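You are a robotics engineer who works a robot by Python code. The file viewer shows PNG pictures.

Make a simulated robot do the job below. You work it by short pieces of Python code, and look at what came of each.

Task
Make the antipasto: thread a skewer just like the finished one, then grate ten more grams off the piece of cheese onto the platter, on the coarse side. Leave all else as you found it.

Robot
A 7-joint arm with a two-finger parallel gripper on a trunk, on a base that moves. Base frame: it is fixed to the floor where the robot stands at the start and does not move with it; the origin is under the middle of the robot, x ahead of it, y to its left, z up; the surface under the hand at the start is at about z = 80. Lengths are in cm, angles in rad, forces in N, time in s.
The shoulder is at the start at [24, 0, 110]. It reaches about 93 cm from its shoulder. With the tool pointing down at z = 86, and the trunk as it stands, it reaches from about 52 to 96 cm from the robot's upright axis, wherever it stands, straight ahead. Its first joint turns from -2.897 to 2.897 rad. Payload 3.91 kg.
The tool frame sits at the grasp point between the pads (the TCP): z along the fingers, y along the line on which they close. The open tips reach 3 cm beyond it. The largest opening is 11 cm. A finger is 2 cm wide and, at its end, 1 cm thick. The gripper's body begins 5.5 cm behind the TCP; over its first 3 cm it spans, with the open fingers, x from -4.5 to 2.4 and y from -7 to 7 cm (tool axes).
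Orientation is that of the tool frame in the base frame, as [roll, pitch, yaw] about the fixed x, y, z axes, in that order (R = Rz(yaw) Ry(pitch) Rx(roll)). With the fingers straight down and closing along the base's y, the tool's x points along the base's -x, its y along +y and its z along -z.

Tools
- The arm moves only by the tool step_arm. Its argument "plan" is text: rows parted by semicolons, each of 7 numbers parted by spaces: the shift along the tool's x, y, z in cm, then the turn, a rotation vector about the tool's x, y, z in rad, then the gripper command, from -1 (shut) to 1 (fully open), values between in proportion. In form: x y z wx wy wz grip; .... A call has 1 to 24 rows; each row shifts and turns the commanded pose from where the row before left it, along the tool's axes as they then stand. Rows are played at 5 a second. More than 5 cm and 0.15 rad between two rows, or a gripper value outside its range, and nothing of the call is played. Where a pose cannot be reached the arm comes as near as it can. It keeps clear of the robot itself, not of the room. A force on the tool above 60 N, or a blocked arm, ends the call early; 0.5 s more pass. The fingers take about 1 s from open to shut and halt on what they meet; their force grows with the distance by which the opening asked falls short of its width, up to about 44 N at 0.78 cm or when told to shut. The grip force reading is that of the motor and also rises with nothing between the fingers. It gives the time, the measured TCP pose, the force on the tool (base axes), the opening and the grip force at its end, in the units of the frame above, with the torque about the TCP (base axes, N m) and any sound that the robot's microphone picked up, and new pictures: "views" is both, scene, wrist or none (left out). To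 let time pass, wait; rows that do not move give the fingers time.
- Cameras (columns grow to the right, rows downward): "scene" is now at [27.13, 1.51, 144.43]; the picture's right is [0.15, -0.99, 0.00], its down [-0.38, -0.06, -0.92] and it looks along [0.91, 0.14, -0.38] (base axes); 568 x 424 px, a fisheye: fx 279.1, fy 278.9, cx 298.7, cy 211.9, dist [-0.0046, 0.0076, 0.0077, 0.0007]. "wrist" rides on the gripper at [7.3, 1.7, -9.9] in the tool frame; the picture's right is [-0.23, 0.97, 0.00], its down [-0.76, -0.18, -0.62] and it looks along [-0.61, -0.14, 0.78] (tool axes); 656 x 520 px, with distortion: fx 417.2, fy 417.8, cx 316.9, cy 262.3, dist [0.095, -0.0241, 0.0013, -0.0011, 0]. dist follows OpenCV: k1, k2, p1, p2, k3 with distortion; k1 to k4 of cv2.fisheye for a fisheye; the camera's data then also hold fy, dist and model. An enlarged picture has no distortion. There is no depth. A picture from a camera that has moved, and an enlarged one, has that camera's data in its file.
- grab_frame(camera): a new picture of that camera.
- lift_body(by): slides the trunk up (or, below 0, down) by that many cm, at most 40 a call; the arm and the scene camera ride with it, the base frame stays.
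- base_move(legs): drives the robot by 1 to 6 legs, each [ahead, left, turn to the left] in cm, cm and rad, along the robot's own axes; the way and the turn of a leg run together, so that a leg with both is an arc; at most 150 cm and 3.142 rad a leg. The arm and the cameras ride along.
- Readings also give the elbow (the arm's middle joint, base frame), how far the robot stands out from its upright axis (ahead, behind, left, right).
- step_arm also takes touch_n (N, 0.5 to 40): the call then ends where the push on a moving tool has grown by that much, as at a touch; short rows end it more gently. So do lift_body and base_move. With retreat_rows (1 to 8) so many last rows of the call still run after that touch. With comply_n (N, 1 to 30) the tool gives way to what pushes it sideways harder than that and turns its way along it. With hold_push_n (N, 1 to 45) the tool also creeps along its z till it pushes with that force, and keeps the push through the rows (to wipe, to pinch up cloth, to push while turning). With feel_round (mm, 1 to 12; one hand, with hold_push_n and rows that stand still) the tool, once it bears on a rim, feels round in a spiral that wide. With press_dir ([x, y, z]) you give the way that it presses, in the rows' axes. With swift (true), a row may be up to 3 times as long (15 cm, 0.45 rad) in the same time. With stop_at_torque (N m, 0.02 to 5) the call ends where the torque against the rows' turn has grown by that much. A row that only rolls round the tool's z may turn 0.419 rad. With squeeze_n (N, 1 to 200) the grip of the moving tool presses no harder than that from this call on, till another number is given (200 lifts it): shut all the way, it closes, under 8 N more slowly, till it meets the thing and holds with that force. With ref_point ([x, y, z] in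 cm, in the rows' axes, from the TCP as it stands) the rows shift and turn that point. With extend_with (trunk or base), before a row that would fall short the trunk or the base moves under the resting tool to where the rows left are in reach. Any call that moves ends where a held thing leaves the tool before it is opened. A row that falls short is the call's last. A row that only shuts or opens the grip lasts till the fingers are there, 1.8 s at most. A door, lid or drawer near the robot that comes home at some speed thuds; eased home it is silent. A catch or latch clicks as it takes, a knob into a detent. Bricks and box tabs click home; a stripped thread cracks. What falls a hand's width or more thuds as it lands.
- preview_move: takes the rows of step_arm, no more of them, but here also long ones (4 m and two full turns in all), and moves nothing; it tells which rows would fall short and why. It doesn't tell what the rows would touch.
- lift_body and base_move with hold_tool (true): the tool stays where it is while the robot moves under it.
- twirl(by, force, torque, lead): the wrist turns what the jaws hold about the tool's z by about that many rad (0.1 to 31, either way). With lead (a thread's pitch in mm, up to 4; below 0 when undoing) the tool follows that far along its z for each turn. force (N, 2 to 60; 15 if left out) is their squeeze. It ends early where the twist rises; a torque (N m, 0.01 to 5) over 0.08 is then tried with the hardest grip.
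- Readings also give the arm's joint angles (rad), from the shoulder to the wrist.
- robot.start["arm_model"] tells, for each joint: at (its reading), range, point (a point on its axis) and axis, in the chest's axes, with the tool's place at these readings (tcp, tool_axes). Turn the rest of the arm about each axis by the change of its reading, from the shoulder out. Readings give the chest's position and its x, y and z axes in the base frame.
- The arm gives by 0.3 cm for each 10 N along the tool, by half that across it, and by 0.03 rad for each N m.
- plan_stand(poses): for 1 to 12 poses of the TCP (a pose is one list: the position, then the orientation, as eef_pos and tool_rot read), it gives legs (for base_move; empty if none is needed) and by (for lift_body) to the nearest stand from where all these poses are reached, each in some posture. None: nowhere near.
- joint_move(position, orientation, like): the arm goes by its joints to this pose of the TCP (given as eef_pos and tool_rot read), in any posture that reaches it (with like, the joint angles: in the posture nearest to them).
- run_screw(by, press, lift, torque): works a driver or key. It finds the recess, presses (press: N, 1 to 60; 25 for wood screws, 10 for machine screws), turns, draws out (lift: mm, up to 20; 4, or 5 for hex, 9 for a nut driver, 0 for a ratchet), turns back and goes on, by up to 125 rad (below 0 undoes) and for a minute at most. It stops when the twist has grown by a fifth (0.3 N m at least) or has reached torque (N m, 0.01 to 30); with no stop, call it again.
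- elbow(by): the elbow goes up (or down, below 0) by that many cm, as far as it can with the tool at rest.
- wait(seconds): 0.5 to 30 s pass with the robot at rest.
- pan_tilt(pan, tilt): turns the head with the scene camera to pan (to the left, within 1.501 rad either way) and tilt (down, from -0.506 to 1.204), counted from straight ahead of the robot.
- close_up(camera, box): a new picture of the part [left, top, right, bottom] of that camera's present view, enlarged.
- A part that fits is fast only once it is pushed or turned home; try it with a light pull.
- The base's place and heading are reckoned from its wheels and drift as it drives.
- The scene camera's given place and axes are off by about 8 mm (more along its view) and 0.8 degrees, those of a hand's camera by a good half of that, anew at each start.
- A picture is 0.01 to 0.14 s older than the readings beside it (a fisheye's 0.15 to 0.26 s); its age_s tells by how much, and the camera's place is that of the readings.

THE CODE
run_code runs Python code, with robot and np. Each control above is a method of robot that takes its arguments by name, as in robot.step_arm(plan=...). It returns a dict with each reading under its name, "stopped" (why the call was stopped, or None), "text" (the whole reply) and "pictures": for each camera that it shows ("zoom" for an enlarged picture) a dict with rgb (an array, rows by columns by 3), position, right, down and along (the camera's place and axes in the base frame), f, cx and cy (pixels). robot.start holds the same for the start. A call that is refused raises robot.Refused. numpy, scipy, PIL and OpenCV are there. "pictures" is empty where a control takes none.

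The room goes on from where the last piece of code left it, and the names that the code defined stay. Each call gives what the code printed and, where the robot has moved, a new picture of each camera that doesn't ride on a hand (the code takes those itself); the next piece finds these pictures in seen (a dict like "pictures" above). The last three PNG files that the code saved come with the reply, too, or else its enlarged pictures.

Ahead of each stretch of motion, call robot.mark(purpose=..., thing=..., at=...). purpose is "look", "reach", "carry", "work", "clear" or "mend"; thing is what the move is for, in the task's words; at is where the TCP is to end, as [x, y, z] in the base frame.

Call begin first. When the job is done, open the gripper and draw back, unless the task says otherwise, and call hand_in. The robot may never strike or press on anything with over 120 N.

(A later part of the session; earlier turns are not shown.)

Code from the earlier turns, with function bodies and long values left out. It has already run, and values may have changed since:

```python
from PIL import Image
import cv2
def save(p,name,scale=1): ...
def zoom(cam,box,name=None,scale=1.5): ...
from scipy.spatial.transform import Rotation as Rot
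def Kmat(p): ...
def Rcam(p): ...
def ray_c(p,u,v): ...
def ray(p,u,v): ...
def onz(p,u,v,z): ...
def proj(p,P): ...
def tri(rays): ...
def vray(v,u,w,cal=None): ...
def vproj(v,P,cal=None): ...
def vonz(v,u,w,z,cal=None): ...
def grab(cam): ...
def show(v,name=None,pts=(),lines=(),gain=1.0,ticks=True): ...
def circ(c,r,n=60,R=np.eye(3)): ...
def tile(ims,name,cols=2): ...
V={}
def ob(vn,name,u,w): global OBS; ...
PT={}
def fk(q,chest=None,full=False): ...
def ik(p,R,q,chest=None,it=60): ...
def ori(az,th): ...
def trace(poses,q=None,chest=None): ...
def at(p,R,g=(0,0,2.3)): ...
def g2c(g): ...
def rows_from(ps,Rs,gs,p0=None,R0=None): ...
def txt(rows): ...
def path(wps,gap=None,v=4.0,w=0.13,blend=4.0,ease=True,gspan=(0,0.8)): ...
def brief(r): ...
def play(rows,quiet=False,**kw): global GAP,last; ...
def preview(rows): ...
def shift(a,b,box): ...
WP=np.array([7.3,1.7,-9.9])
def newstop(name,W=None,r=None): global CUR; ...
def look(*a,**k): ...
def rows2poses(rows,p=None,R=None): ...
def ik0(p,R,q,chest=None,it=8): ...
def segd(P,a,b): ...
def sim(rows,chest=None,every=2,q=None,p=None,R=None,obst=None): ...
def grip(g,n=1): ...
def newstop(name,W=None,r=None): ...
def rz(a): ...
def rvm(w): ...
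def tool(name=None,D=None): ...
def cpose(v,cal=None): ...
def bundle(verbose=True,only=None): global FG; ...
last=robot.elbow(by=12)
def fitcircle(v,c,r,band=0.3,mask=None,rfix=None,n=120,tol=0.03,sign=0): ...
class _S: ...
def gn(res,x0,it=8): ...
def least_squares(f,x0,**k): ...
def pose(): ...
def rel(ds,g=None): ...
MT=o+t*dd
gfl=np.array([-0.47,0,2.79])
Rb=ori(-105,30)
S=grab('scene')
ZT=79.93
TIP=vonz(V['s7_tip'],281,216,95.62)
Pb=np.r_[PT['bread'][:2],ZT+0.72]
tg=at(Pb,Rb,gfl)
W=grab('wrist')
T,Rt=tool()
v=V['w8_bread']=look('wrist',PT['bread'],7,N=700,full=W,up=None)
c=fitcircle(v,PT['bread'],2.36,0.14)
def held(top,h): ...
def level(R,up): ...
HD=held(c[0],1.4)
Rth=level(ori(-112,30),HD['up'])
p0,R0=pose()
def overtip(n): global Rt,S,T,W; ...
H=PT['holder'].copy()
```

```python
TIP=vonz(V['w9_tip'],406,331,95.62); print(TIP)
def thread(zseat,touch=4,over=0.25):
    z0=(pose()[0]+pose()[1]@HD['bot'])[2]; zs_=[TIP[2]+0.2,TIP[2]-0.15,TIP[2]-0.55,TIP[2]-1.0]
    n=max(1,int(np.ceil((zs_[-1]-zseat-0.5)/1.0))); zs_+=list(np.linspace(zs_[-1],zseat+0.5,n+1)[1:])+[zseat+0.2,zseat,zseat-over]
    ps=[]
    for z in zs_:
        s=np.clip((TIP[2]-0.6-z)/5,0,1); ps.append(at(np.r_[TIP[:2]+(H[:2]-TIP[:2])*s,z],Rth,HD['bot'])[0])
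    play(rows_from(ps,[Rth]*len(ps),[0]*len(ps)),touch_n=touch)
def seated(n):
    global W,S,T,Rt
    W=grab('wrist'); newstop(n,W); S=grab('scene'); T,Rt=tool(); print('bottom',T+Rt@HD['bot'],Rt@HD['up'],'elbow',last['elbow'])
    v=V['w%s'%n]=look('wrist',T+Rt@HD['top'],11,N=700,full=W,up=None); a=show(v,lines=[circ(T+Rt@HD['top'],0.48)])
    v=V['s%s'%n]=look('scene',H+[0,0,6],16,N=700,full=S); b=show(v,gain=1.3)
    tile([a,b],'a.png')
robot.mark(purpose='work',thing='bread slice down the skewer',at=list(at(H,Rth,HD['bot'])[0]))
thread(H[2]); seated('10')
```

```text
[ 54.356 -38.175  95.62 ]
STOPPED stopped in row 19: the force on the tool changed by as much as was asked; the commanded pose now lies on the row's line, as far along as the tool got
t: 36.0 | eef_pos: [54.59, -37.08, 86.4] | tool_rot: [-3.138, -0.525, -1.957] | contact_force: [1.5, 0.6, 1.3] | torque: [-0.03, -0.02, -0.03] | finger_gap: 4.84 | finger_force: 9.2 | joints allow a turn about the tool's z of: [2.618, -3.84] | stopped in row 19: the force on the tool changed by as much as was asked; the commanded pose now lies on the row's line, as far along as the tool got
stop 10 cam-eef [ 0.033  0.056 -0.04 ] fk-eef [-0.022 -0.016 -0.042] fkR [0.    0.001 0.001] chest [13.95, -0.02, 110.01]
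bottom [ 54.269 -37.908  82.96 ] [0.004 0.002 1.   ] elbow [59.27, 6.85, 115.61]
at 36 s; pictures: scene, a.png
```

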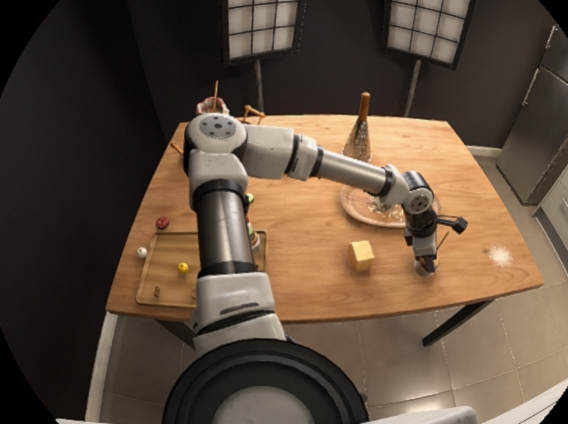

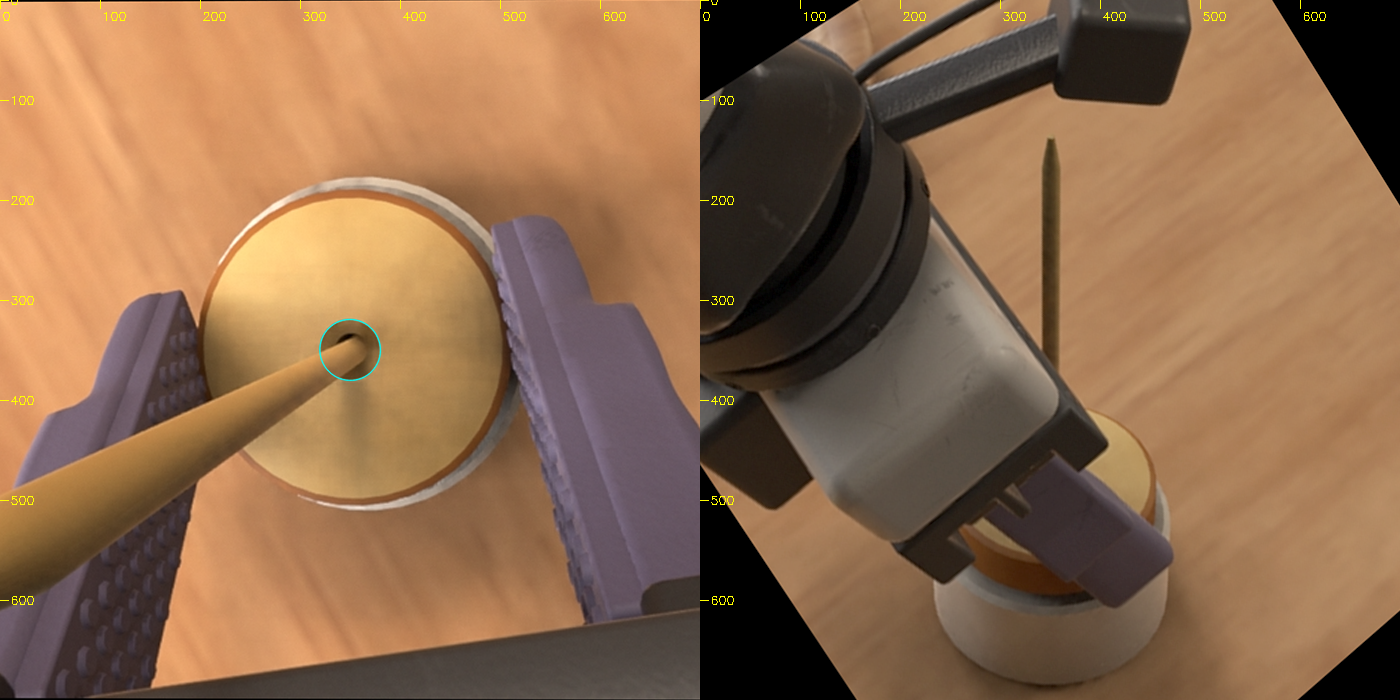

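```python
def topview(v,x0,x1,y0,y1,z,s=40,name=None):
    xs=np.arange(x1,x0,-1/s);ys=np.arange(y1,y0,-1/s);Y,X=np.meshgrid(ys,xs); uv=vproj(v,np.dstack([X,Y,0*X+z])).astype(np.float32)
    im=cv2.remap(v['rgb'],uv[...,0],uv[...,1],cv2.INTER_LINEAR)
    st=1 if s>=35 else 2
    for x in range(int(np.ceil(x0)),int(x1)+1,st): cv2.putText(im,'-%d'%x,(0,int((x1-x)*s)+4),0,0.4,(0,255,255))
    for y in range(int(np.ceil(y0)),int(y1)+1,st): cv2.putText(im,'|%d'%y,(int((y1-y)*s)-2,10),0,0.4,(0,255,255))
    if name: Image.fromarray(im).save(name)
    return im
topview(V['s_grip'],60,80,24,42,81.0,name='a.png')
Ps=np.r_[PT['salami'][:2],ZT+0.68]; Rg=ori(-75,30); p0,R0=pose()
rr=path([(p0-7*R0[:,2],R0),at([63,-8,102],ori(-100,30),gfl),at([70,16,101],ori(-85,30),gfl),at(Ps+[0,0,7],Rg,gfl),at(Ps+[0,0,3.5],Rg,gfl)],gap=6.0,blend=3.5,v=4.5); sim(rr)
```

```text
0 [ 55.  -36.2  88.1] [-0.32  1.77  1.81  2.03  1.29  0.77  0.4 ] e0.0 elbow [ 59.   8. 116.] ['up 20 fore 19 hand 34 cam 45']
2 [ 56.8 -30.5  93.9] [-0.52  1.83  1.68  2.1   1.15  0.87  0.5 ] e0.0 elbow [ 56.  14. 119.] ['up 25 fore 21 hand 31 cam 40']
4 [ 58.8 -22.9  97.4] [-0.76  1.84  1.57  2.15  1.05  0.97  0.61] e0.0 elbow [ 52.  21. 120.] ['up 30 fore 22 hand 26 cam 34']
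6 [ 60.9 -15.4 100.8] [-0.97  1.84  1.47  2.14  0.95  1.09  0.73] e0.0 elbow [ 46.  27. 120.] ['up 34 fore 23 hand 21 cam 29']
8 [ 63.   -7.7 104.1] [-1.14  1.83  1.39  2.08  0.88  1.23  0.85] e0.0 elbow [ 42.  30. 120.] ['up 38 fore 25 hand 15 cam 26']
10 [ 65.3   0.5 104.3] [-1.27  1.79  1.39  1.99  0.87  1.33  0.96] e0.0 elbow [ 38.  32. 119.] ['up 39 fore 25 hand 9 cam 22']
12 [ 67.6   8.7 104. ] [-1.36  1.76  1.41  1.85  0.88  1.41  1.07] e0.0 elbow [ 35.  34. 117.] ['up 40 fore 28 hand 8 cam 21']
14 [ 69.9  16.9 103.1] [-1.39  1.74  1.45  1.66  0.91  1.48  1.19] e0.0 elbow [ 34.  34. 116.] ['up 41 fore 32 hand 14 cam 22']
16 [72.1 23.6 98.3] [-1.37  1.67  1.52  1.49  0.98  1.48  1.3 ] e0.0 elbow [ 34.  34. 114.] ['up 40 fore 34 hand 19 cam 22']
18 [74.2 30.  93. ] [-1.32  1.59  1.58  1.25  1.03  1.49  1.44] e0.0 elbow [ 36.  34. 111.] ['up 39 fore 35 hand 26 cam 25']
20 [75.3 33.4 87.6] [-1.27  1.52  1.62  1.09  1.07  1.47  1.54] e0.0 elbow [ 38.  33. 108.] ['up 37 fore 35 hand 31 cam 27']
21 [75.3 33.4 86.8] [-1.27  1.51  1.63  1.08  1.07  1.46  1.54] e0.0 elbow [ 38.  33. 108.] ['up 37 fore 35 hand 31 cam 27']
at 36 s; pictures: a.png
```

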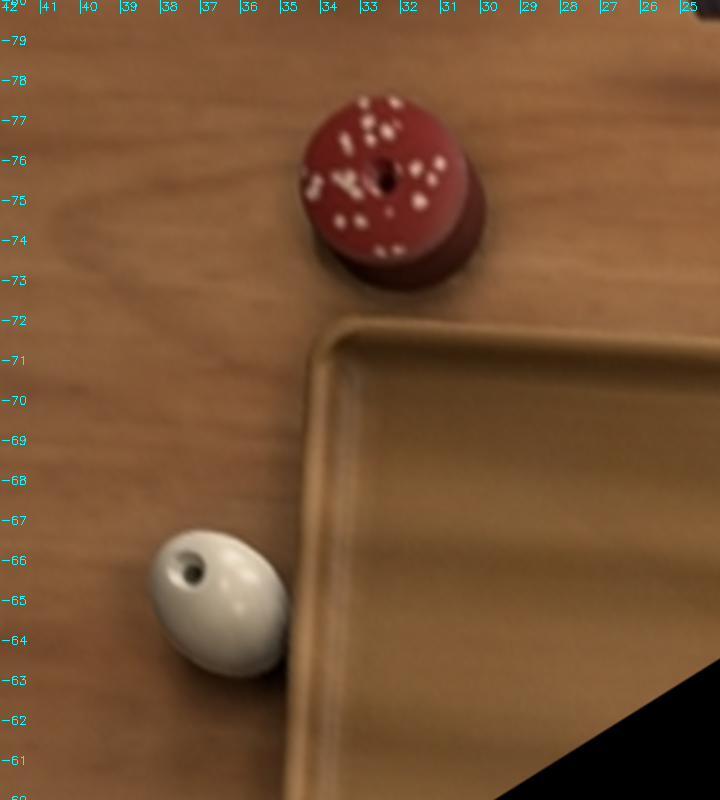

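```python
Rg=ori(-30,30); p0,R0=pose()
robot.mark(purpose='clear',thing='bread slice on the skewer',at=list(p0-7*R0[:,2]))
play(grip(6.2),quiet=True)
robot.mark(purpose='reach',thing='salami slice',at=list(at(Ps,Rg,gfl)[0]))
rr=path([(p0-7*R0[:,2],R0),at([63,-8,102],ori(-85,30),gfl),at([70,16,101],ori(-55,30),gfl),at(Ps+[0,0,7],Rg,gfl),at(Ps+[0,0,3.2],Rg,gfl)],gap=6.2,blend=3.5,v=4.5); print(len(rr))
play(rr); print(last['elbow'])
def pregrasp(n,k):
    global W,S,T,Rt
    W=grab('wrist'); newstop(n,W); S=grab('scene'); T,Rt=tool(); ims=[]
    v=V['s%s_tip'%n]=look('scene',TIP,4,N=500,full=S); ims.append(show(v,pts=[TIP]))
    v=V['s%s_holder'%n]=look('scene',H+[0,0,3],12,N=500,full=S); ims.append(show(v,lines=[circ(H-[0,0,2.8],2.91)]))
    v=V['w%s_p'%n]=look('wrist',PT[k],6,N=500,full=W,up=None); ims.append(show(v,pts=[PT[k]]))
    ims.append(cv2.resize(W['rgb'][:,68:588],(500,500)))
    tile(ims,'a.png')
pregrasp('11','salami')
```

```text
22
t: 41.6 | eef_pos: [74.93, 32.99, 86.4] | tool_rot: [-3.136, -0.525, -0.531] | contact_force: [0.1, -0.1, 0.0] | torque: [0.03, -0.01, 0.02] | finger_gap: 6.24 | finger_force: 0.1 | joints allow a turn about the tool's z of: [2.443, -4.363]
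[30.3, 35.39, 110.71]
stop 11 cam-eef [-0.09   0.062  0.053] fk-eef [-0.137 -0.095  0.063] fkR [-0.001 -0.001 -0.001] chest [13.96, -0.02, 110.0]
at 42 s; pictures: scene, a.png
```

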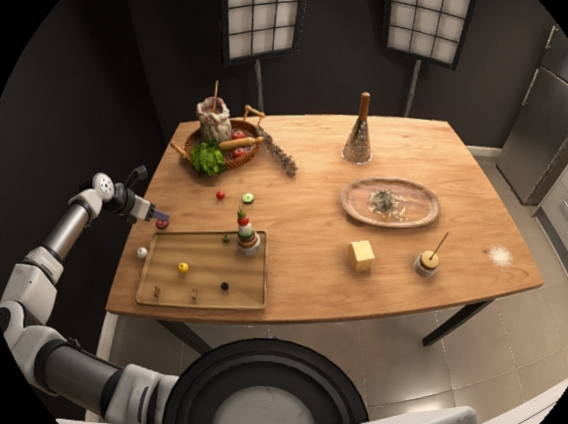

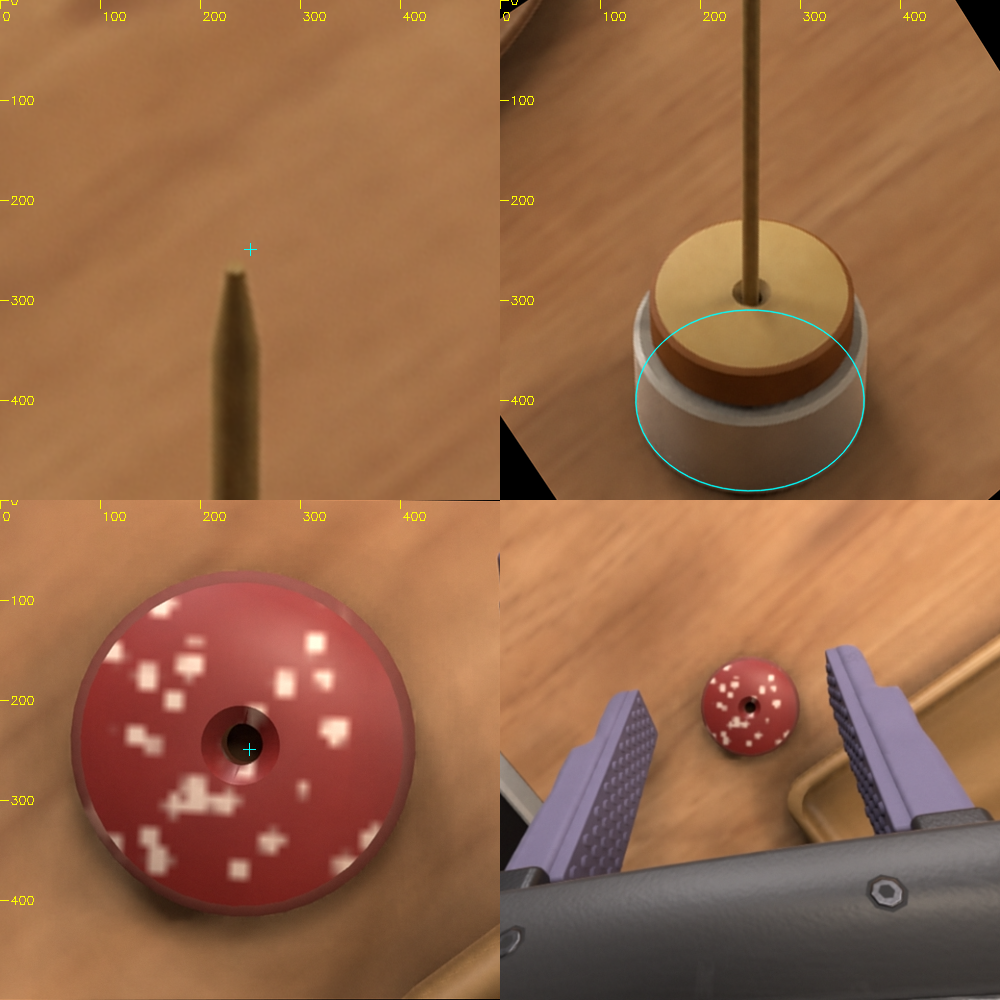

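```python
def wpix(u,w,z,full=None):
    full=full or W; o,R=cpose({'cam':'wrist','Rv':np.eye(3),'stop':CUR}); d_=R@ray_c(full,u,w); return o+d_*(z-o[2])/d_[2]
print('rim',[wpix(68+1.04*a,1.04*b,81.1) for a,b in[(498,134),(410,197),(297,278),(287,300)]])
def newtip(n,u_,w_):
    global TIP
    TIP=vonz(V['s%s_tip'%n],u_,w_,95.62)+TOFF; print('TIP',TIP)
TOFF=np.array([0.015,0.08,0]); newtip('11',235,270)
def take(n,top,zc,Rg,g,gap,sq,r,thing,band=0.14):
    global W,T,Rt,c
    P=np.r_[top[:2],zc]; tg=at(P,Rg,g)
    robot.mark(purpose='reach',thing=thing,at=list(tg[0]))
    play(path([tg],gap=gap,v=1.6)+grip(0,2),squeeze_n=sq)
    W=grab('wrist'); newstop(n,W); T,Rt=tool(); print(T+Rt@g-P,Rot.from_matrix(Rt@Rg.T).as_rotvec())
    v=V['w%s_p'%n]=look('wrist',top,6,N=700,full=W,up=None)
    try: c=fitcircle(v,top,r,band); print(c)
    except Exception as e: c=(top,r); print(e)
    show(v,'a.png',pts=[c[0]],lines=[circ(c[0],c[1])])
top=vonz(V['w11_p'],240.5,245,ZT+1.2); print(top)
take('12',top,ZT+0.68,Rg,gfl,5.4,7,2.06,'salami slice')
```

```text
rim [array([71.605, 23.778, 81.1  ]), array([71.783, 27.408, 81.1  ]), array([72.079, 32.857, 81.1  ]), array([71.615, 33.803, 81.1  ])]
TIP [ 54.311 -37.838  95.62 ]
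[75.638 32.436 81.13 ]
t: 44.8 | eef_pos: [74.55, 32.81, 83.28] | tool_rot: [3.138, -0.522, -0.515] | contact_force: [-0.2, 0.4, -0.4] | mean force: [-0.08, 0.48, 0.03] | torque: [0.01, -0.01, 0.03] | finger_gap: 3.96 | finger_force: 8.7 | joints allow a turn about the tool's z of: [2.269, -4.363]
stop 12 cam-eef [0.163 0.096 0.032] fk-eef [0.054 0.015 0.025] fkR [-0.003  0.001 -0.001] chest [13.95, -0.02, 110.0]
[-0.18  -0.09   0.029] [-0.002  0.002  0.006]
(array([75.531, 32.375, 81.13 ]), np.float64(2.037922615002345), 49, 105)
at 45 s; pictures: scene, a.png
```

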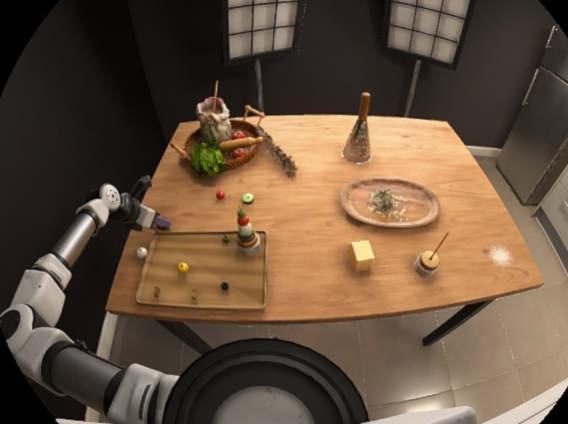

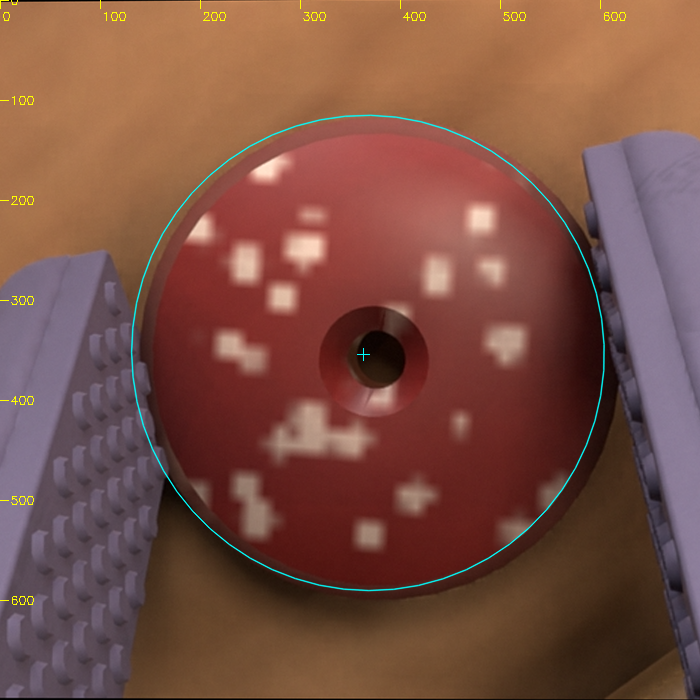

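```python
HD=held(vonz(V['w12_p'],374,361,ZT+1.2),1.2); print(HD); Rth=level(ori(-112,30),HD['up'])
robot.mark(purpose='carry',thing='salami slice onto the skewer',at=list(at(H+[0,0,1.4],Rth,HD['bot'])[0]))
p0,R0=pose()
rr=path([(p0+[0,0,6],R0),at([70,16,101],ori(-55,30),gfl),at([63,-8,101.5],ori(-85,30),gfl),at(TIP+[0.3,1,2.2],Rth,HD['bot']),at(TIP+[0,0,0.4],Rth,HD['bot'])],blend=2,v=4.5); print(len(rr))
play(rr); overtip('13')
```

```text
{'top': array([-0.246,  0.022,  2.352]), 'bot': array([-0.845,  0.019,  3.392]), 'up': array([ 0.499,  0.003, -0.866]), 'h': 1.2}
21
t: 49.5 | eef_pos: [54.37, -37.1, 99.5] | tool_rot: [3.139, -0.526, -1.954] | contact_force: [-0.2, -0.6, 0.5] | torque: [-0.02, -0.01, 0.02] | finger_gap: 3.96 | finger_force: 9.3 | joints allow a turn about the tool's z of: [2.618, -3.491]
stop 13 cam-eef [ 0.114  0.037 -0.209] fk-eef [ 0.064  0.044 -0.173] fkR [ 0.     0.001 -0.   ] chest [13.97, 0.06, 109.99]
bottom-tip [-0.29  -0.141  0.452] [-0.001  0.003  1.   ]
at 49 s; pictures: scene, a.png
```

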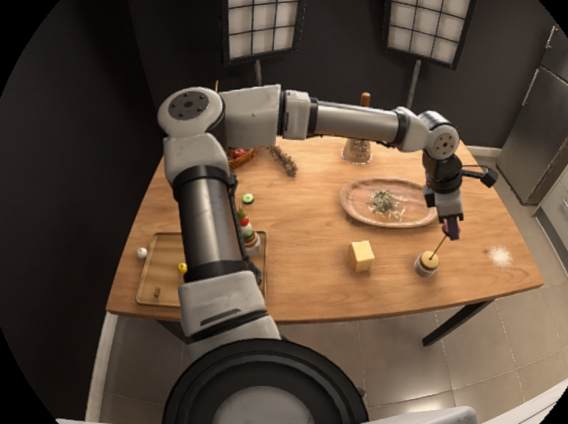

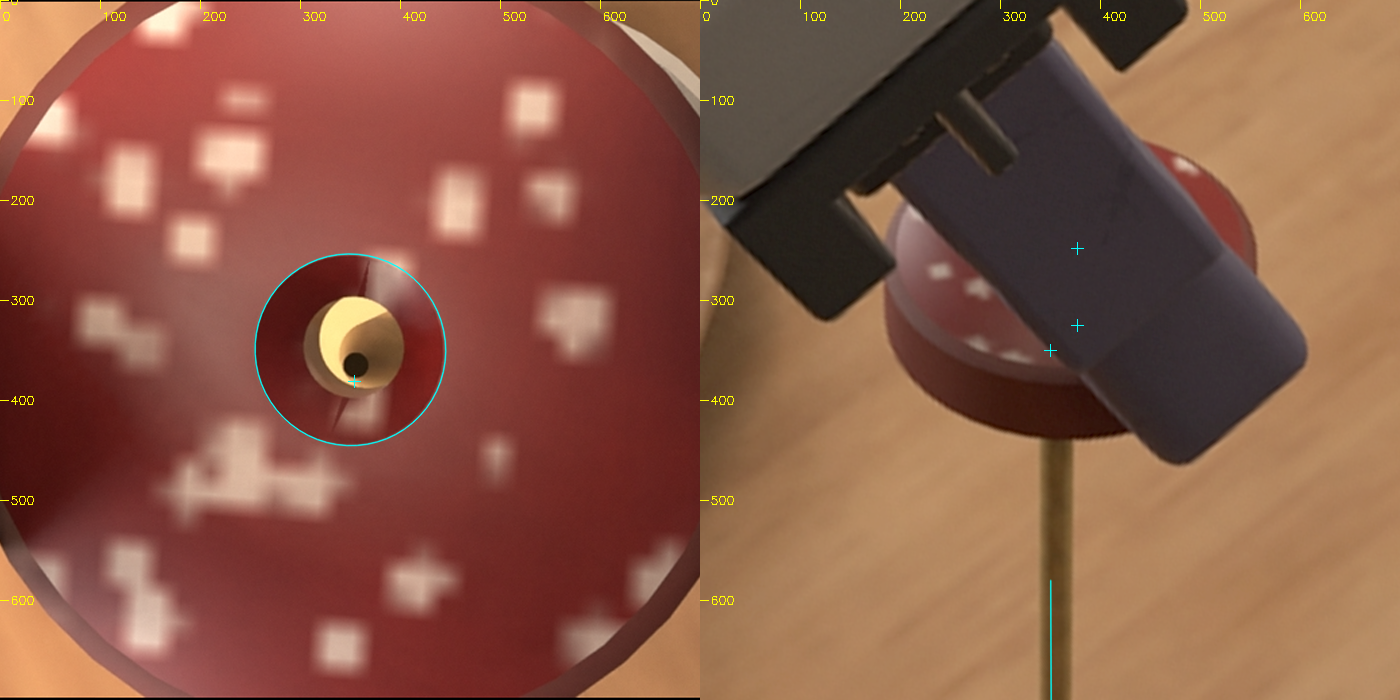

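```python
t2=vonz(V['w13_tip'],356,365,95.62); print(t2,t2-TIP,last['robot x, y, heading']); H=PT['holder']+0.7*(t2-TIP); TIP=t2
robot.mark(purpose='work',thing='salami slice down the skewer',at=list(at(H+[0,0,1.4],Rth,HD['bot'])[0]))
thread(82.93+1.4,over=0.2); seated('14')
```

```text
[ 54.254 -37.906  95.62 ] [-0.057 -0.068  0.   ] [0.03, 0.03, 0.0]
STOPPED stopped in row 17: the force on the tool changed by as much as was asked; the commanded pose now lies on the row's line, as far along as the tool got
t: 55.4 | eef_pos: [54.84, -36.96, 87.66] | tool_rot: [3.133, -0.516, -1.954] | contact_force: [-1.8, 0.1, 0.6] | torque: [0.0, 0.01, -0.01] | finger_gap: 3.98 | finger_force: 7.6 | joints allow a turn about the tool's z of: [2.618, -3.84] | stopped in row 17: the force on the tool changed by as much as was asked; the commanded pose now lies on the row's line, as far along as the tool got
stop 14 cam-eef [ 0.022  0.052 -0.044] fk-eef [ 0.089 -0.029 -0.026] fkR [-0.    -0.002  0.001] chest [13.97, 0.06, 109.99]
bottom [ 54.455 -37.797  84.278] [ 0.001 -0.008  1.   ] elbow [59.13, 7.16, 115.26]
at 55 s; pictures: scene, a.png
```

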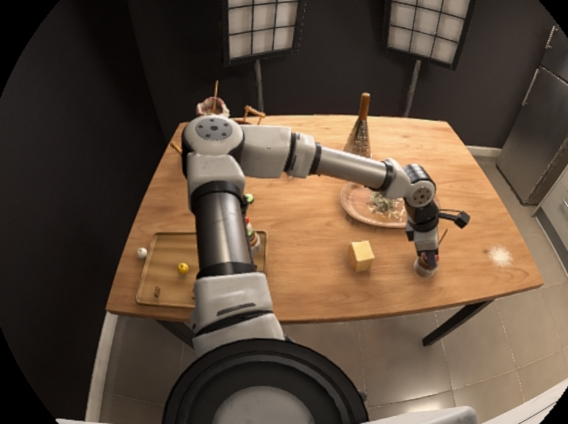

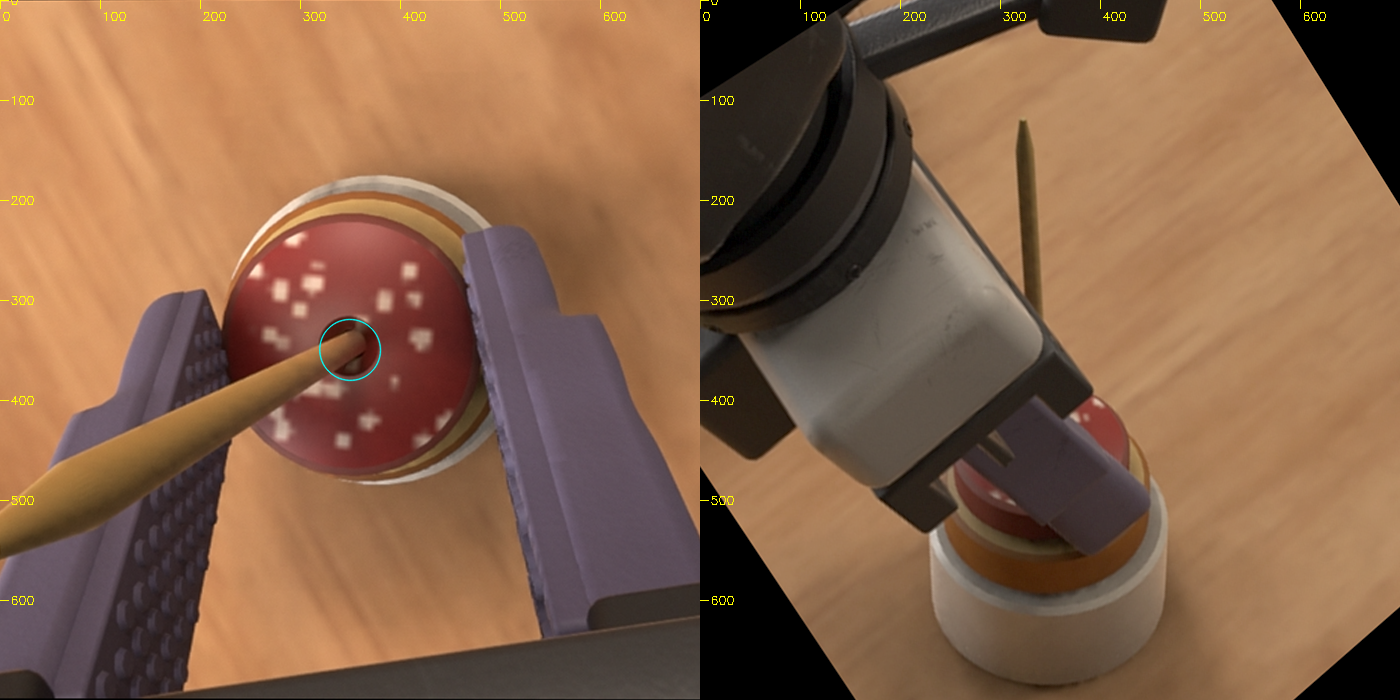

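```python
def minclear(rows,obst=None):
    q=np.array(last['joint angles']); out=[]; M=MT if obst is None else obst
    for p,R in rows2poses(rows):
        q,e=ik0(p,R,q); pts=fk(q,None,True)[2]
        out.append([segd(M,pts[1],pts[3]),segd(M,pts[3],pts[5]),segd(M,pts[5],p),np.linalg.norm(p+R@(WP+[1,0,-1])-M),-e])
    return np.min(out,0)
Pc=np.r_[PT['cuc'][:2],ZT+0.68]; Rg=ori(-72,30); p0,R0=pose()
rr=path([(p0-7*R0[:,2],R0),at([76,-7,92],ori(-85,30),gfl),at(Pc+[0,0,6],Rg,gfl),at(Pc+[0,0,3.2],Rg,gfl)],gap=5.4,blend=3,v=4.5); m=minclear(rr); print(len(rr),m); assert m[:4].min()>10
robot.mark(purpose='clear',thing='salami slice on the skewer',at=list(p0-7*R0[:,2]))
play(grip(5.4),quiet=True)
robot.mark(purpose='reach',thing='cucumber slice',at=list(at(Pc,Rg,gfl)[0]))
play([r_[:6]+[g2c(5.4)] for r_ in rr]); print(last['elbow']); pregrasp('15','cuc')
```

```text
16 [19.829 16.125 13.47  16.601 -0.   ]
t: 59.6 | eef_pos: [82.04, 7.68, 86.32] | tool_rot: [3.139, -0.526, -1.253] | contact_force: [0.1, 0.5, 0.2] | torque: [0.0, 0.01, -0.01] | finger_gap: 5.36 | finger_force: 0.0 | joints allow a turn about the tool's z of: [2.094, -4.538]
[45.21, 29.76, 110.0]
stop 15 cam-eef [-0.083  0.092  0.05 ] fk-eef [-0.051  0.063  0.017] fkR [ 0. -0.  0.] chest [13.98, 0.06, 109.99]
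at 60 s; pictures: scene, a.png
```

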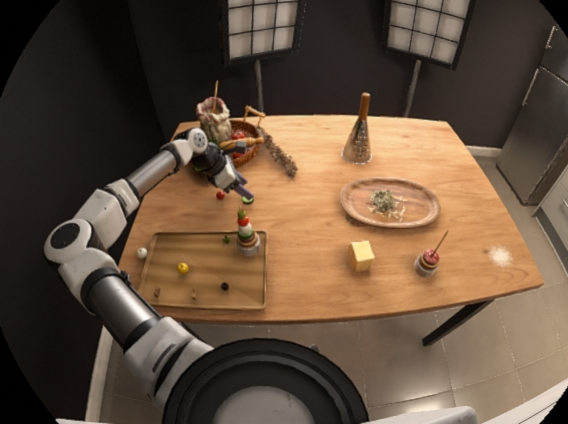

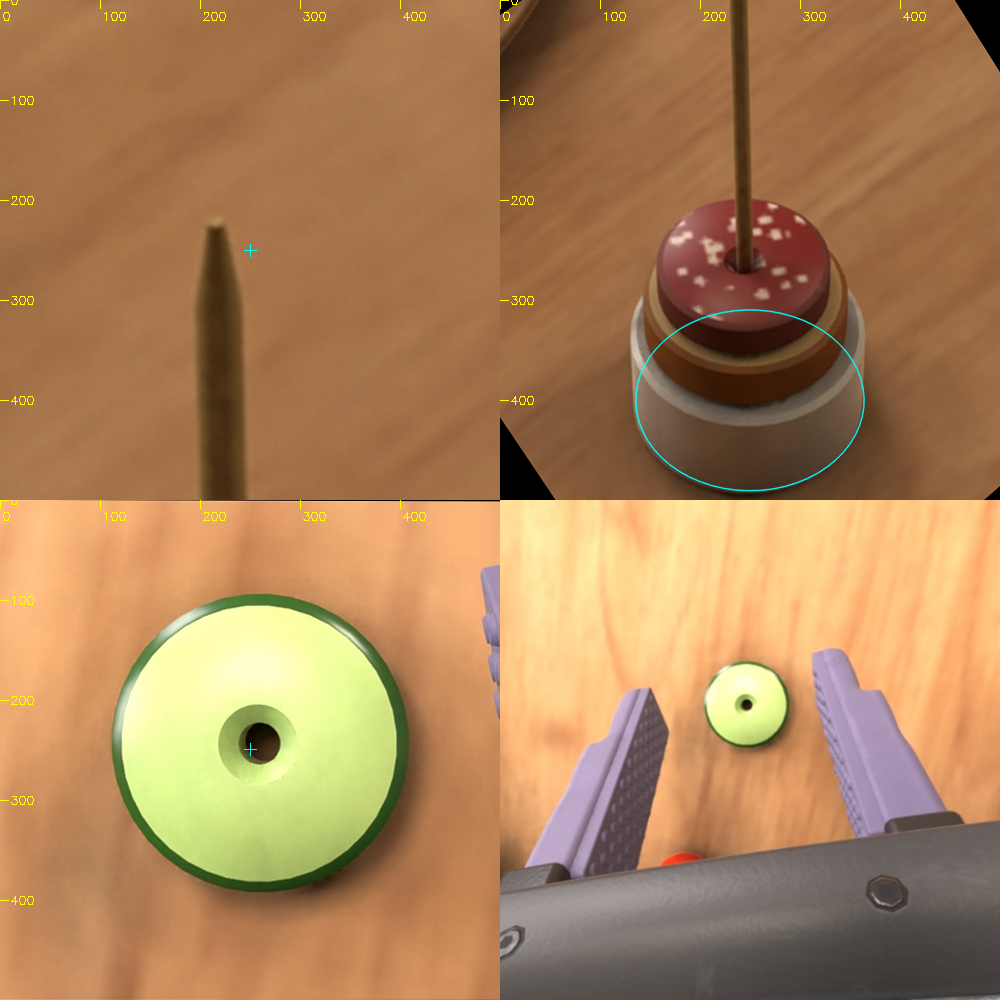

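```python
TOFF=np.array([-0.02,0.04,0]); newtip('15',216,222)
top=vonz(V['w15_p'],258,244,ZT+1.2); print(top)
take('16',top,ZT+0.68,Rg,gfl,4.8,7,1.65,'cucumber slice',band=0.3)
assert 3.2<last['finger_gap']<3.7 and c[2]>60
HD=held(c[0],1.2); print(HD); Rth=level(ori(-112,30),HD['up']); import shutil; shutil.copy('a.png','b.png')
robot.mark(purpose='carry',thing='cucumber slice onto the skewer',at=list(at(H+[0,0,2.6],Rth,HD['bot'])[0]))
p0,R0=pose()
rr=path([(p0+[0,0,6],R0),at([74,-9,96],ori(-88,30),gfl),at(TIP+[0.6,0.9,2.2],Rth,HD['bot']),at(TIP+[0,0,0.4],Rth,HD['bot'])],blend=2,v=4.5); m=minclear(rr); print(len(rr),m); assert m[:4].min()>10
play(rr); overtip('17')
```

```text
TIP [ 54.644 -37.945  95.62 ]
[82.294  6.686 81.13 ]
t: 62.0 | eef_pos: [81.88, 7.69, 83.28] | tool_rot: [3.139, -0.526, -1.253] | contact_force: [0.6, 0.4, 0.1] | mean force: [-0.32, -0.23, -0.15] | torque: [0.02, -0.01, -0.02] | finger_gap: 3.46 | finger_force: 8.0 | joints allow a turn about the tool's z of: [2.094, -4.538]
stop 16 cam-eef [ 0.035  0.039 -0.051] fk-eef [ 0.081 -0.018 -0.123] fkR [ 0.     0.    -0.001] chest [13.98, 0.06, 109.99]
[-0.096  0.068  0.005] [-0.004  0.     0.002]
(array([82.187,  6.797, 81.13 ]), np.float64(1.6588716168819413), 104, 119)
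{'top': array([-0.249, -0.002,  2.323]), 'bot': array([-0.852, -0.003,  3.36 ]), 'up': array([ 0.503,  0.001, -0.864]), 'h': 1.2}
16 [25.273 17.282 13.308 16.238 -0.   ]
t: 65.7 | eef_pos: [55.25, -37.29, 99.21] | tool_rot: [3.139, -0.525, -1.957] | contact_force: [0.6, 0.1, -1.0] | torque: [0.0, 0.02, 0.0] | finger_gap: 3.46 | finger_force: 9.0 | joints allow a turn about the tool's z of: [2.618, -3.665]
stop 17 cam-eef [-0.151  0.021 -0.078] fk-eef [-0.109 -0.01  -0.153] fkR [-0.001 -0.    -0.   ] chest [14.11, -0.09, 110.07]
bottom-tip [ 0.197 -0.214  0.229] [-0.001 -0.002  1.   ]
at 66 s; pictures: scene, b.png, a.png
```

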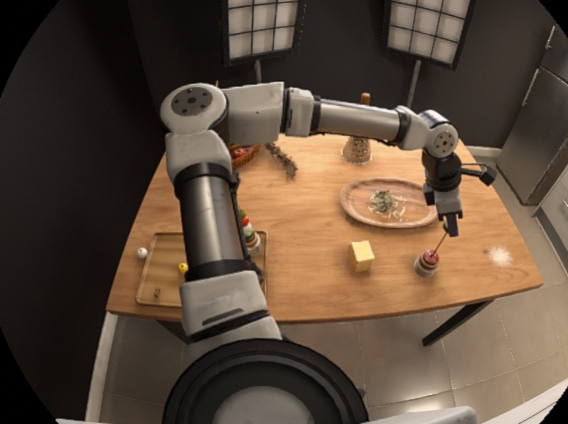

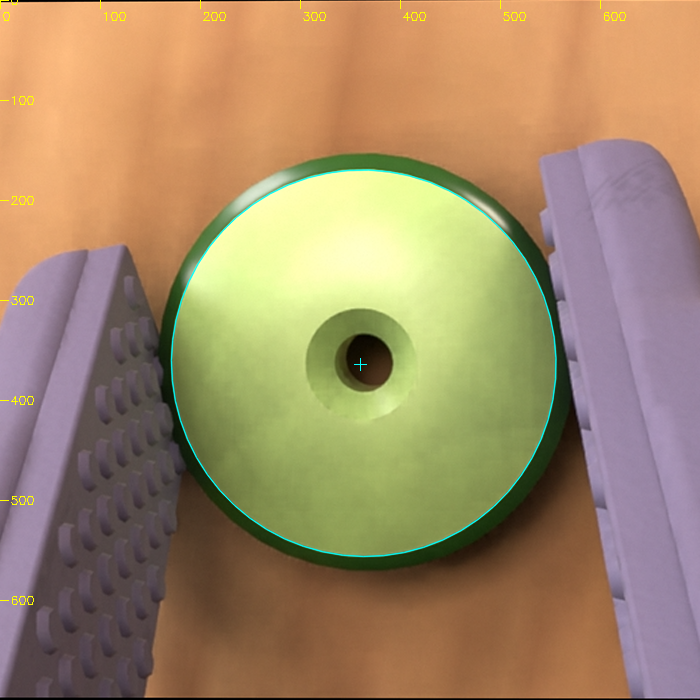

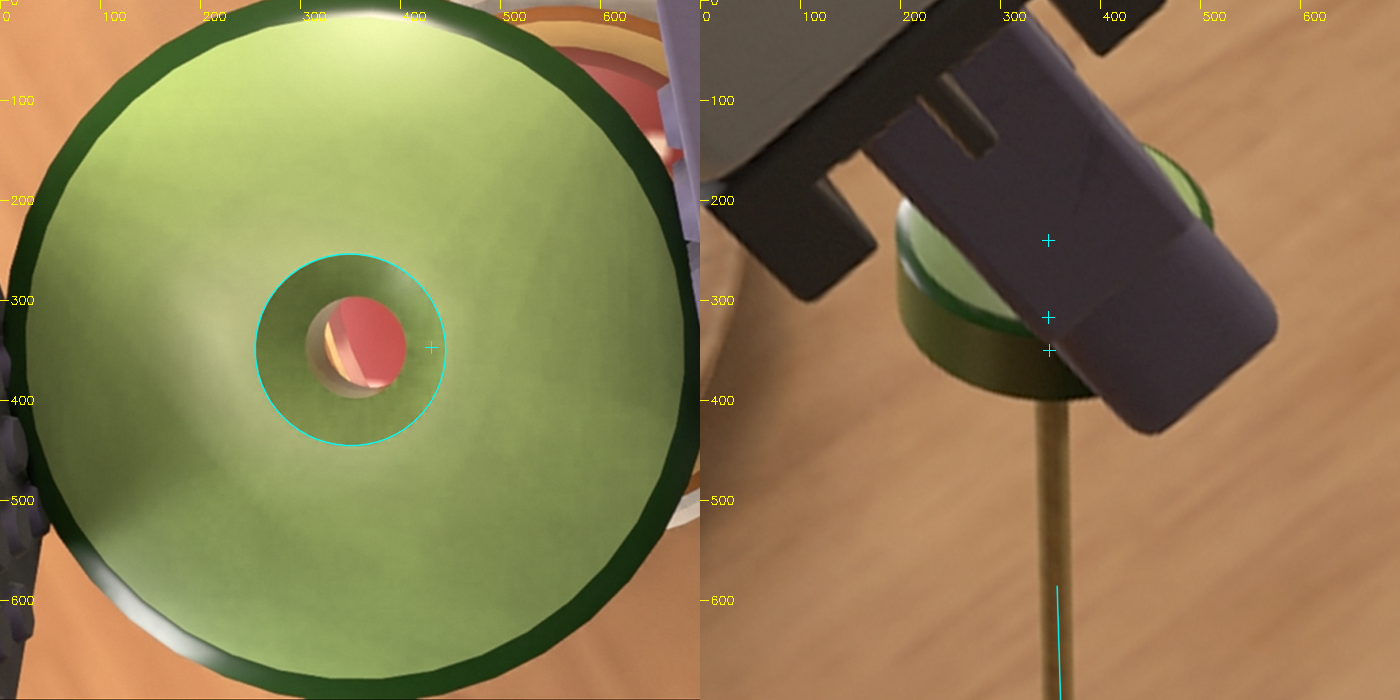

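```python
def drift(vref,P,half=2.5,S_=None):
    """shift, in the base frame's level plane, of what lies round P between an earlier scene view and now"""
    v=look('scene',P,2.6*half,N=500,full=S_ or S); s=40
    f=lambda v_: cv2.GaussianBlur(cv2.cvtColor(cv2.remap(v_['rgb'],*np.moveaxis(vproj(v_,G_).astype(np.float32),2,0),cv2.INTER_LINEAR),cv2.COLOR_RGB2GRAY).astype(np.float32),(0,0),2)
    a=np.arange(-half,half,1/s); X,Y=np.meshgrid(P[0]+a,P[1]+a); G_=np.dstack([X,Y,0*X+P[2]])
    cc,M=cv2.findTransformECC(f(vref),f(v),np.eye(2,3,dtype=np.float32),cv2.MOTION_TRANSLATION,(3,100,1e-6)); print('match %.3f'%cc,M[:,2]/s)
    return np.r_[M[:,2]/s,0]
dd=drift(V['s15_holder'],np.r_[H[:2],84.0]); d0=drift(V['s11_holder'],np.r_[H[0]-2.2,H[1]+2.8,82.0],half=1.3)
v=V['w17_tip']; show(v,'a.png',lines=[circ(PT['holder']+d0-[0,0,.15],2.91)])
v=look('scene',H+[0,0,1],9,N=700,full=S); show(v,'b.png',lines=[circ(PT['holder']+d0-[0,0,.15],2.91)])
```

```text
match 0.963 [-0.002  0.005]
match 0.641 [ 0.534 -0.143]
at 66 s; pictures: a.png, b.png
```

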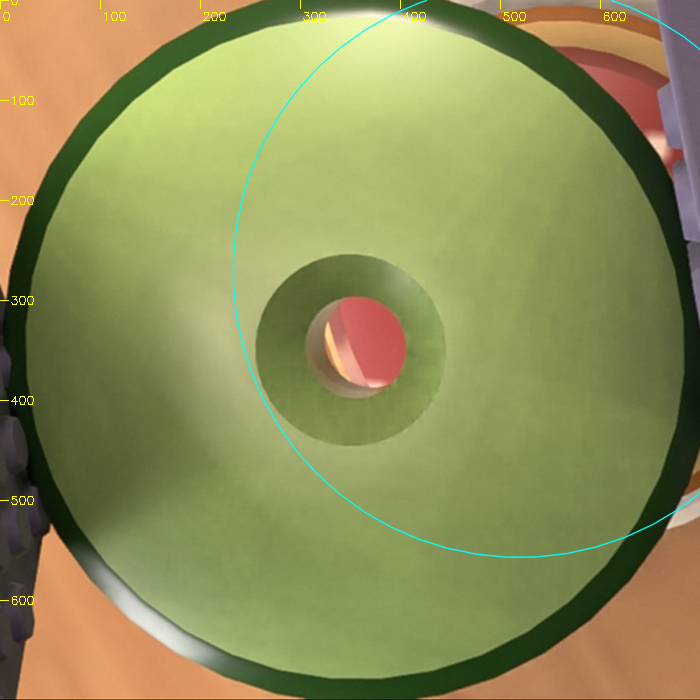

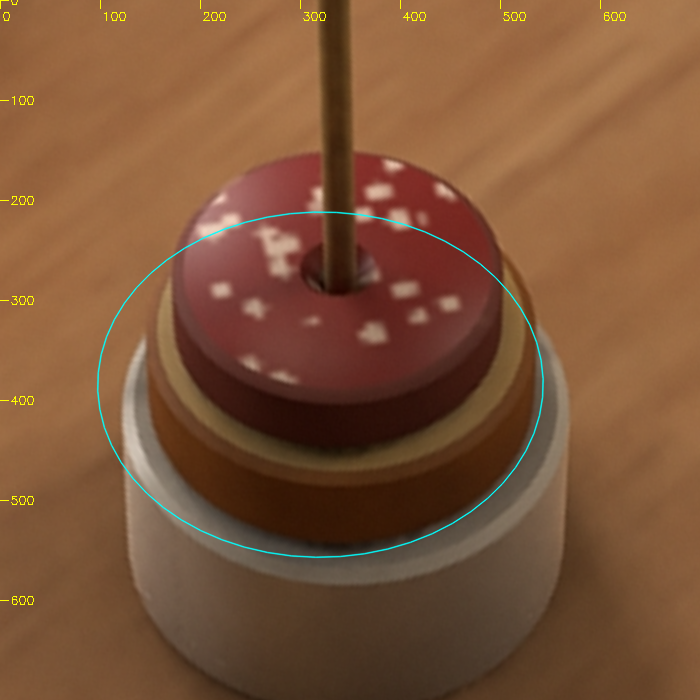

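```python
b_=vonz(v,338,268,85.5); print(b_); H=np.r_[b_[:2],82.9]
robot.mark(purpose='work',thing='cucumber slice down the skewer',at=list(at(H+[0,0,2.6],Rth,HD['bot'])[0]))
thread(85.52,over=0.15); seated('18')
```

```text
[ 54.426 -37.894  85.5  ]
t: 71.0 | eef_pos: [54.61, -36.89, 88.67] | tool_rot: [3.139, -0.525, -1.957] | contact_force: [-0.2, -0.1, 1.3] | torque: [0.01, -0.01, -0.02] | finger_gap: 3.46 | finger_force: 8.7 | joints allow a turn about the tool's z of: [2.618, -3.665]
stop 18 cam-eef [0.017 0.034 0.001] fk-eef [-0.003  0.066 -0.041] fkR [ 0.001  0.001 -0.   ] chest [14.11, -0.08, 110.02]
bottom [ 54.257 -37.756  85.336] [-0.001 -0.001  1.   ] elbow [58.6, 7.07, 117.27]
at 71 s; pictures: scene, a.png
```

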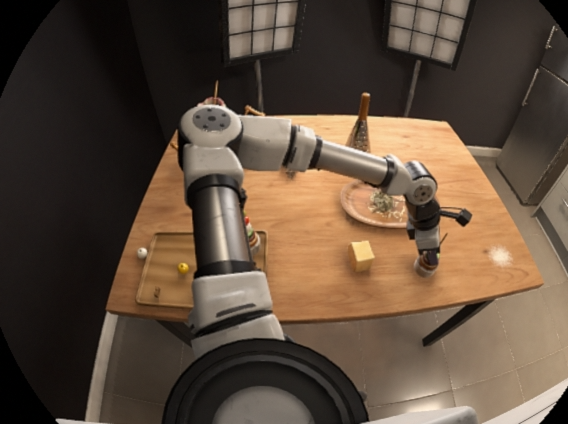

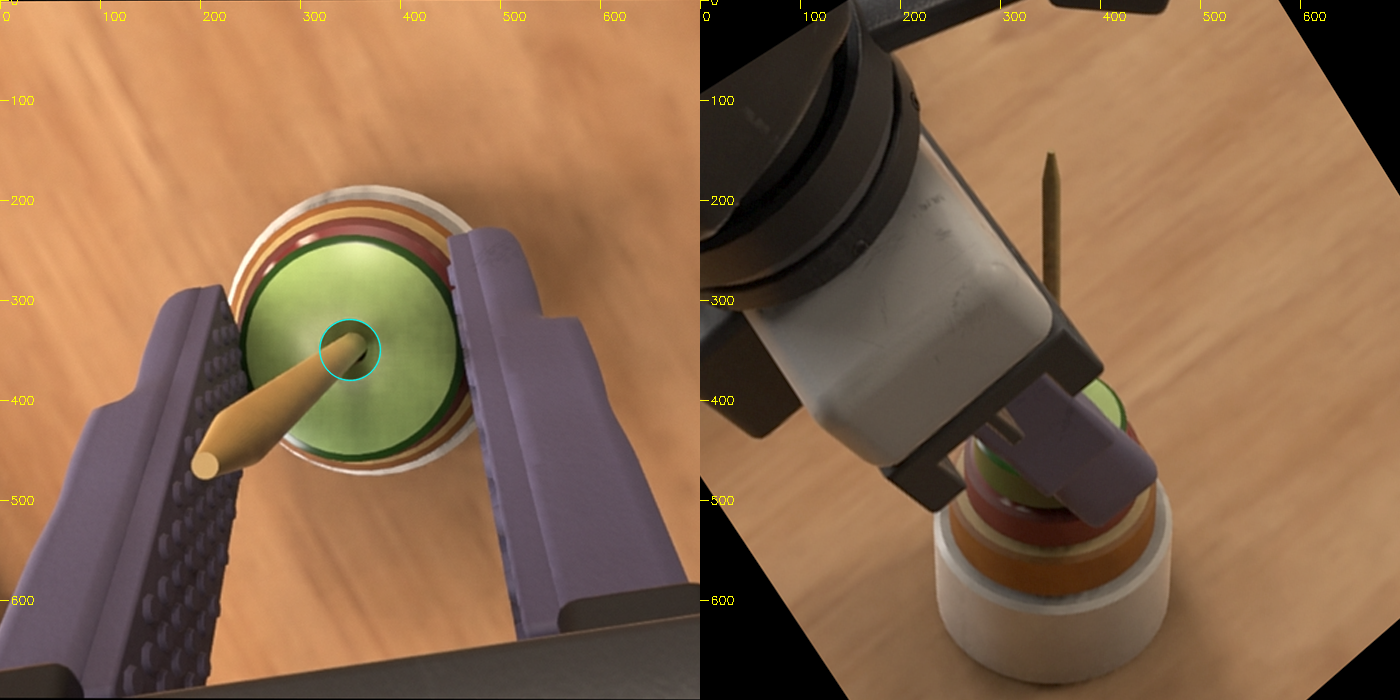

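```python
print('tip by both cameras',tri([vray(V['w18'],205,466),vray(V['s18'],351,153)]))
grd=np.array([-0.2,0,2.45]); Pm=np.r_[PT['mozz'][:2],ZT+1.22]; Rg=ori(-93,30); p0,R0=pose()
rr=path([(p0-7*R0[:,2],R0),at([56,-10,99],ori(-104,30),grd),at([58.5,15,99],ori(-97,30),grd),at(Pm+[0,0,7],Rg,grd),at(Pm+[0,0,3.4],Rg,grd)],blend=3.5,v=4.5); m=minclear(rr); print(len(rr),m); assert m[:4].min()>8.5
robot.mark(purpose='clear',thing='cucumber slice on the skewer',at=list(p0-7*R0[:,2]))
play(grip(5.0),quiet=True)
robot.mark(purpose='reach',thing='mozzarella ball',at=list(at(Pm,Rg,grd)[0]))
play([r_[:6]+[g2c(5.0)] for r_ in rr]); print(last['elbow']); pregrasp('19','mozz')
```

```text
tip by both cameras (array([ 54.066, -37.524,  95.617]), [0.013965817180584717, 0.013965817180594035])
21 [21.781 20.222  8.219 19.76  -0.   ]
Traceback (most recent call last):
  File "code43", line 4, in <module>
    rr=path([(p0-7*R0[:,2],R0),at([56,-10,99],ori(-104,30),grd),at([58.5,15,99],ori(-97,30),grd),at(Pm+[0,0,7],Rg,grd),at(Pm+[0,0,3.4],Rg,grd)],blend=3.5,v=4.5); m=minclear(rr); print(len(rr),m); assert m[:4].min()>8.5
                                                                                                                                                                                                           ^^^^^^^^^^^^^^^
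AssertionError
at 71 s; pictures: none, as the robot has not moved
```

```python
rr=path([(p0-7*R0[:,2],R0),at([56,-10,101],ori(-104,30),grd),at([58.5,15,101],ori(-97,30),grd),at(Pm+[0,0,7],Rg,grd),at(Pm+[0,0,3.4],Rg,grd)],blend=3.5,v=4.5); m=minclear(rr); print(len(rr),m); assert m[:4].min()>8.5
robot.mark(purpose='clear',thing='cucumber slice on the skewer',at=list(p0-7*R0[:,2]))
play(grip(5.0),quiet=True)
robot.mark(purpose='reach',thing='mozzarella ball',at=list(at(Pm,Rg,grd)[0]))
play([r_[:6]+[g2c(5.0)] for r_ in rr]); print(last['elbow']); pregrasp('19','mozz')
```

```text
22 [21.751 20.202  9.27  21.558 -0.   ]
t: 76.3 | eef_pos: [64.4, 37.46, 86.81] | tool_rot: [3.137, -0.526, -1.616] | contact_force: [-0.5, 0.3, 0.9] | torque: [0.02, -0.01, 0.01] | finger_gap: 4.98 | finger_force: 0.1 | joints allow a turn about the tool's z of: [1.047, -5.236]
[31.32, 35.25, 106.44]
stop 19 cam-eef [ 0.087 -0.02   0.077] fk-eef [ 0.09   0.014 -0.09 ] fkR [ 0.     0.002 -0.   ] chest [13.92, -0.04, 109.99]
at 76 s; pictures: scene, a.png
```

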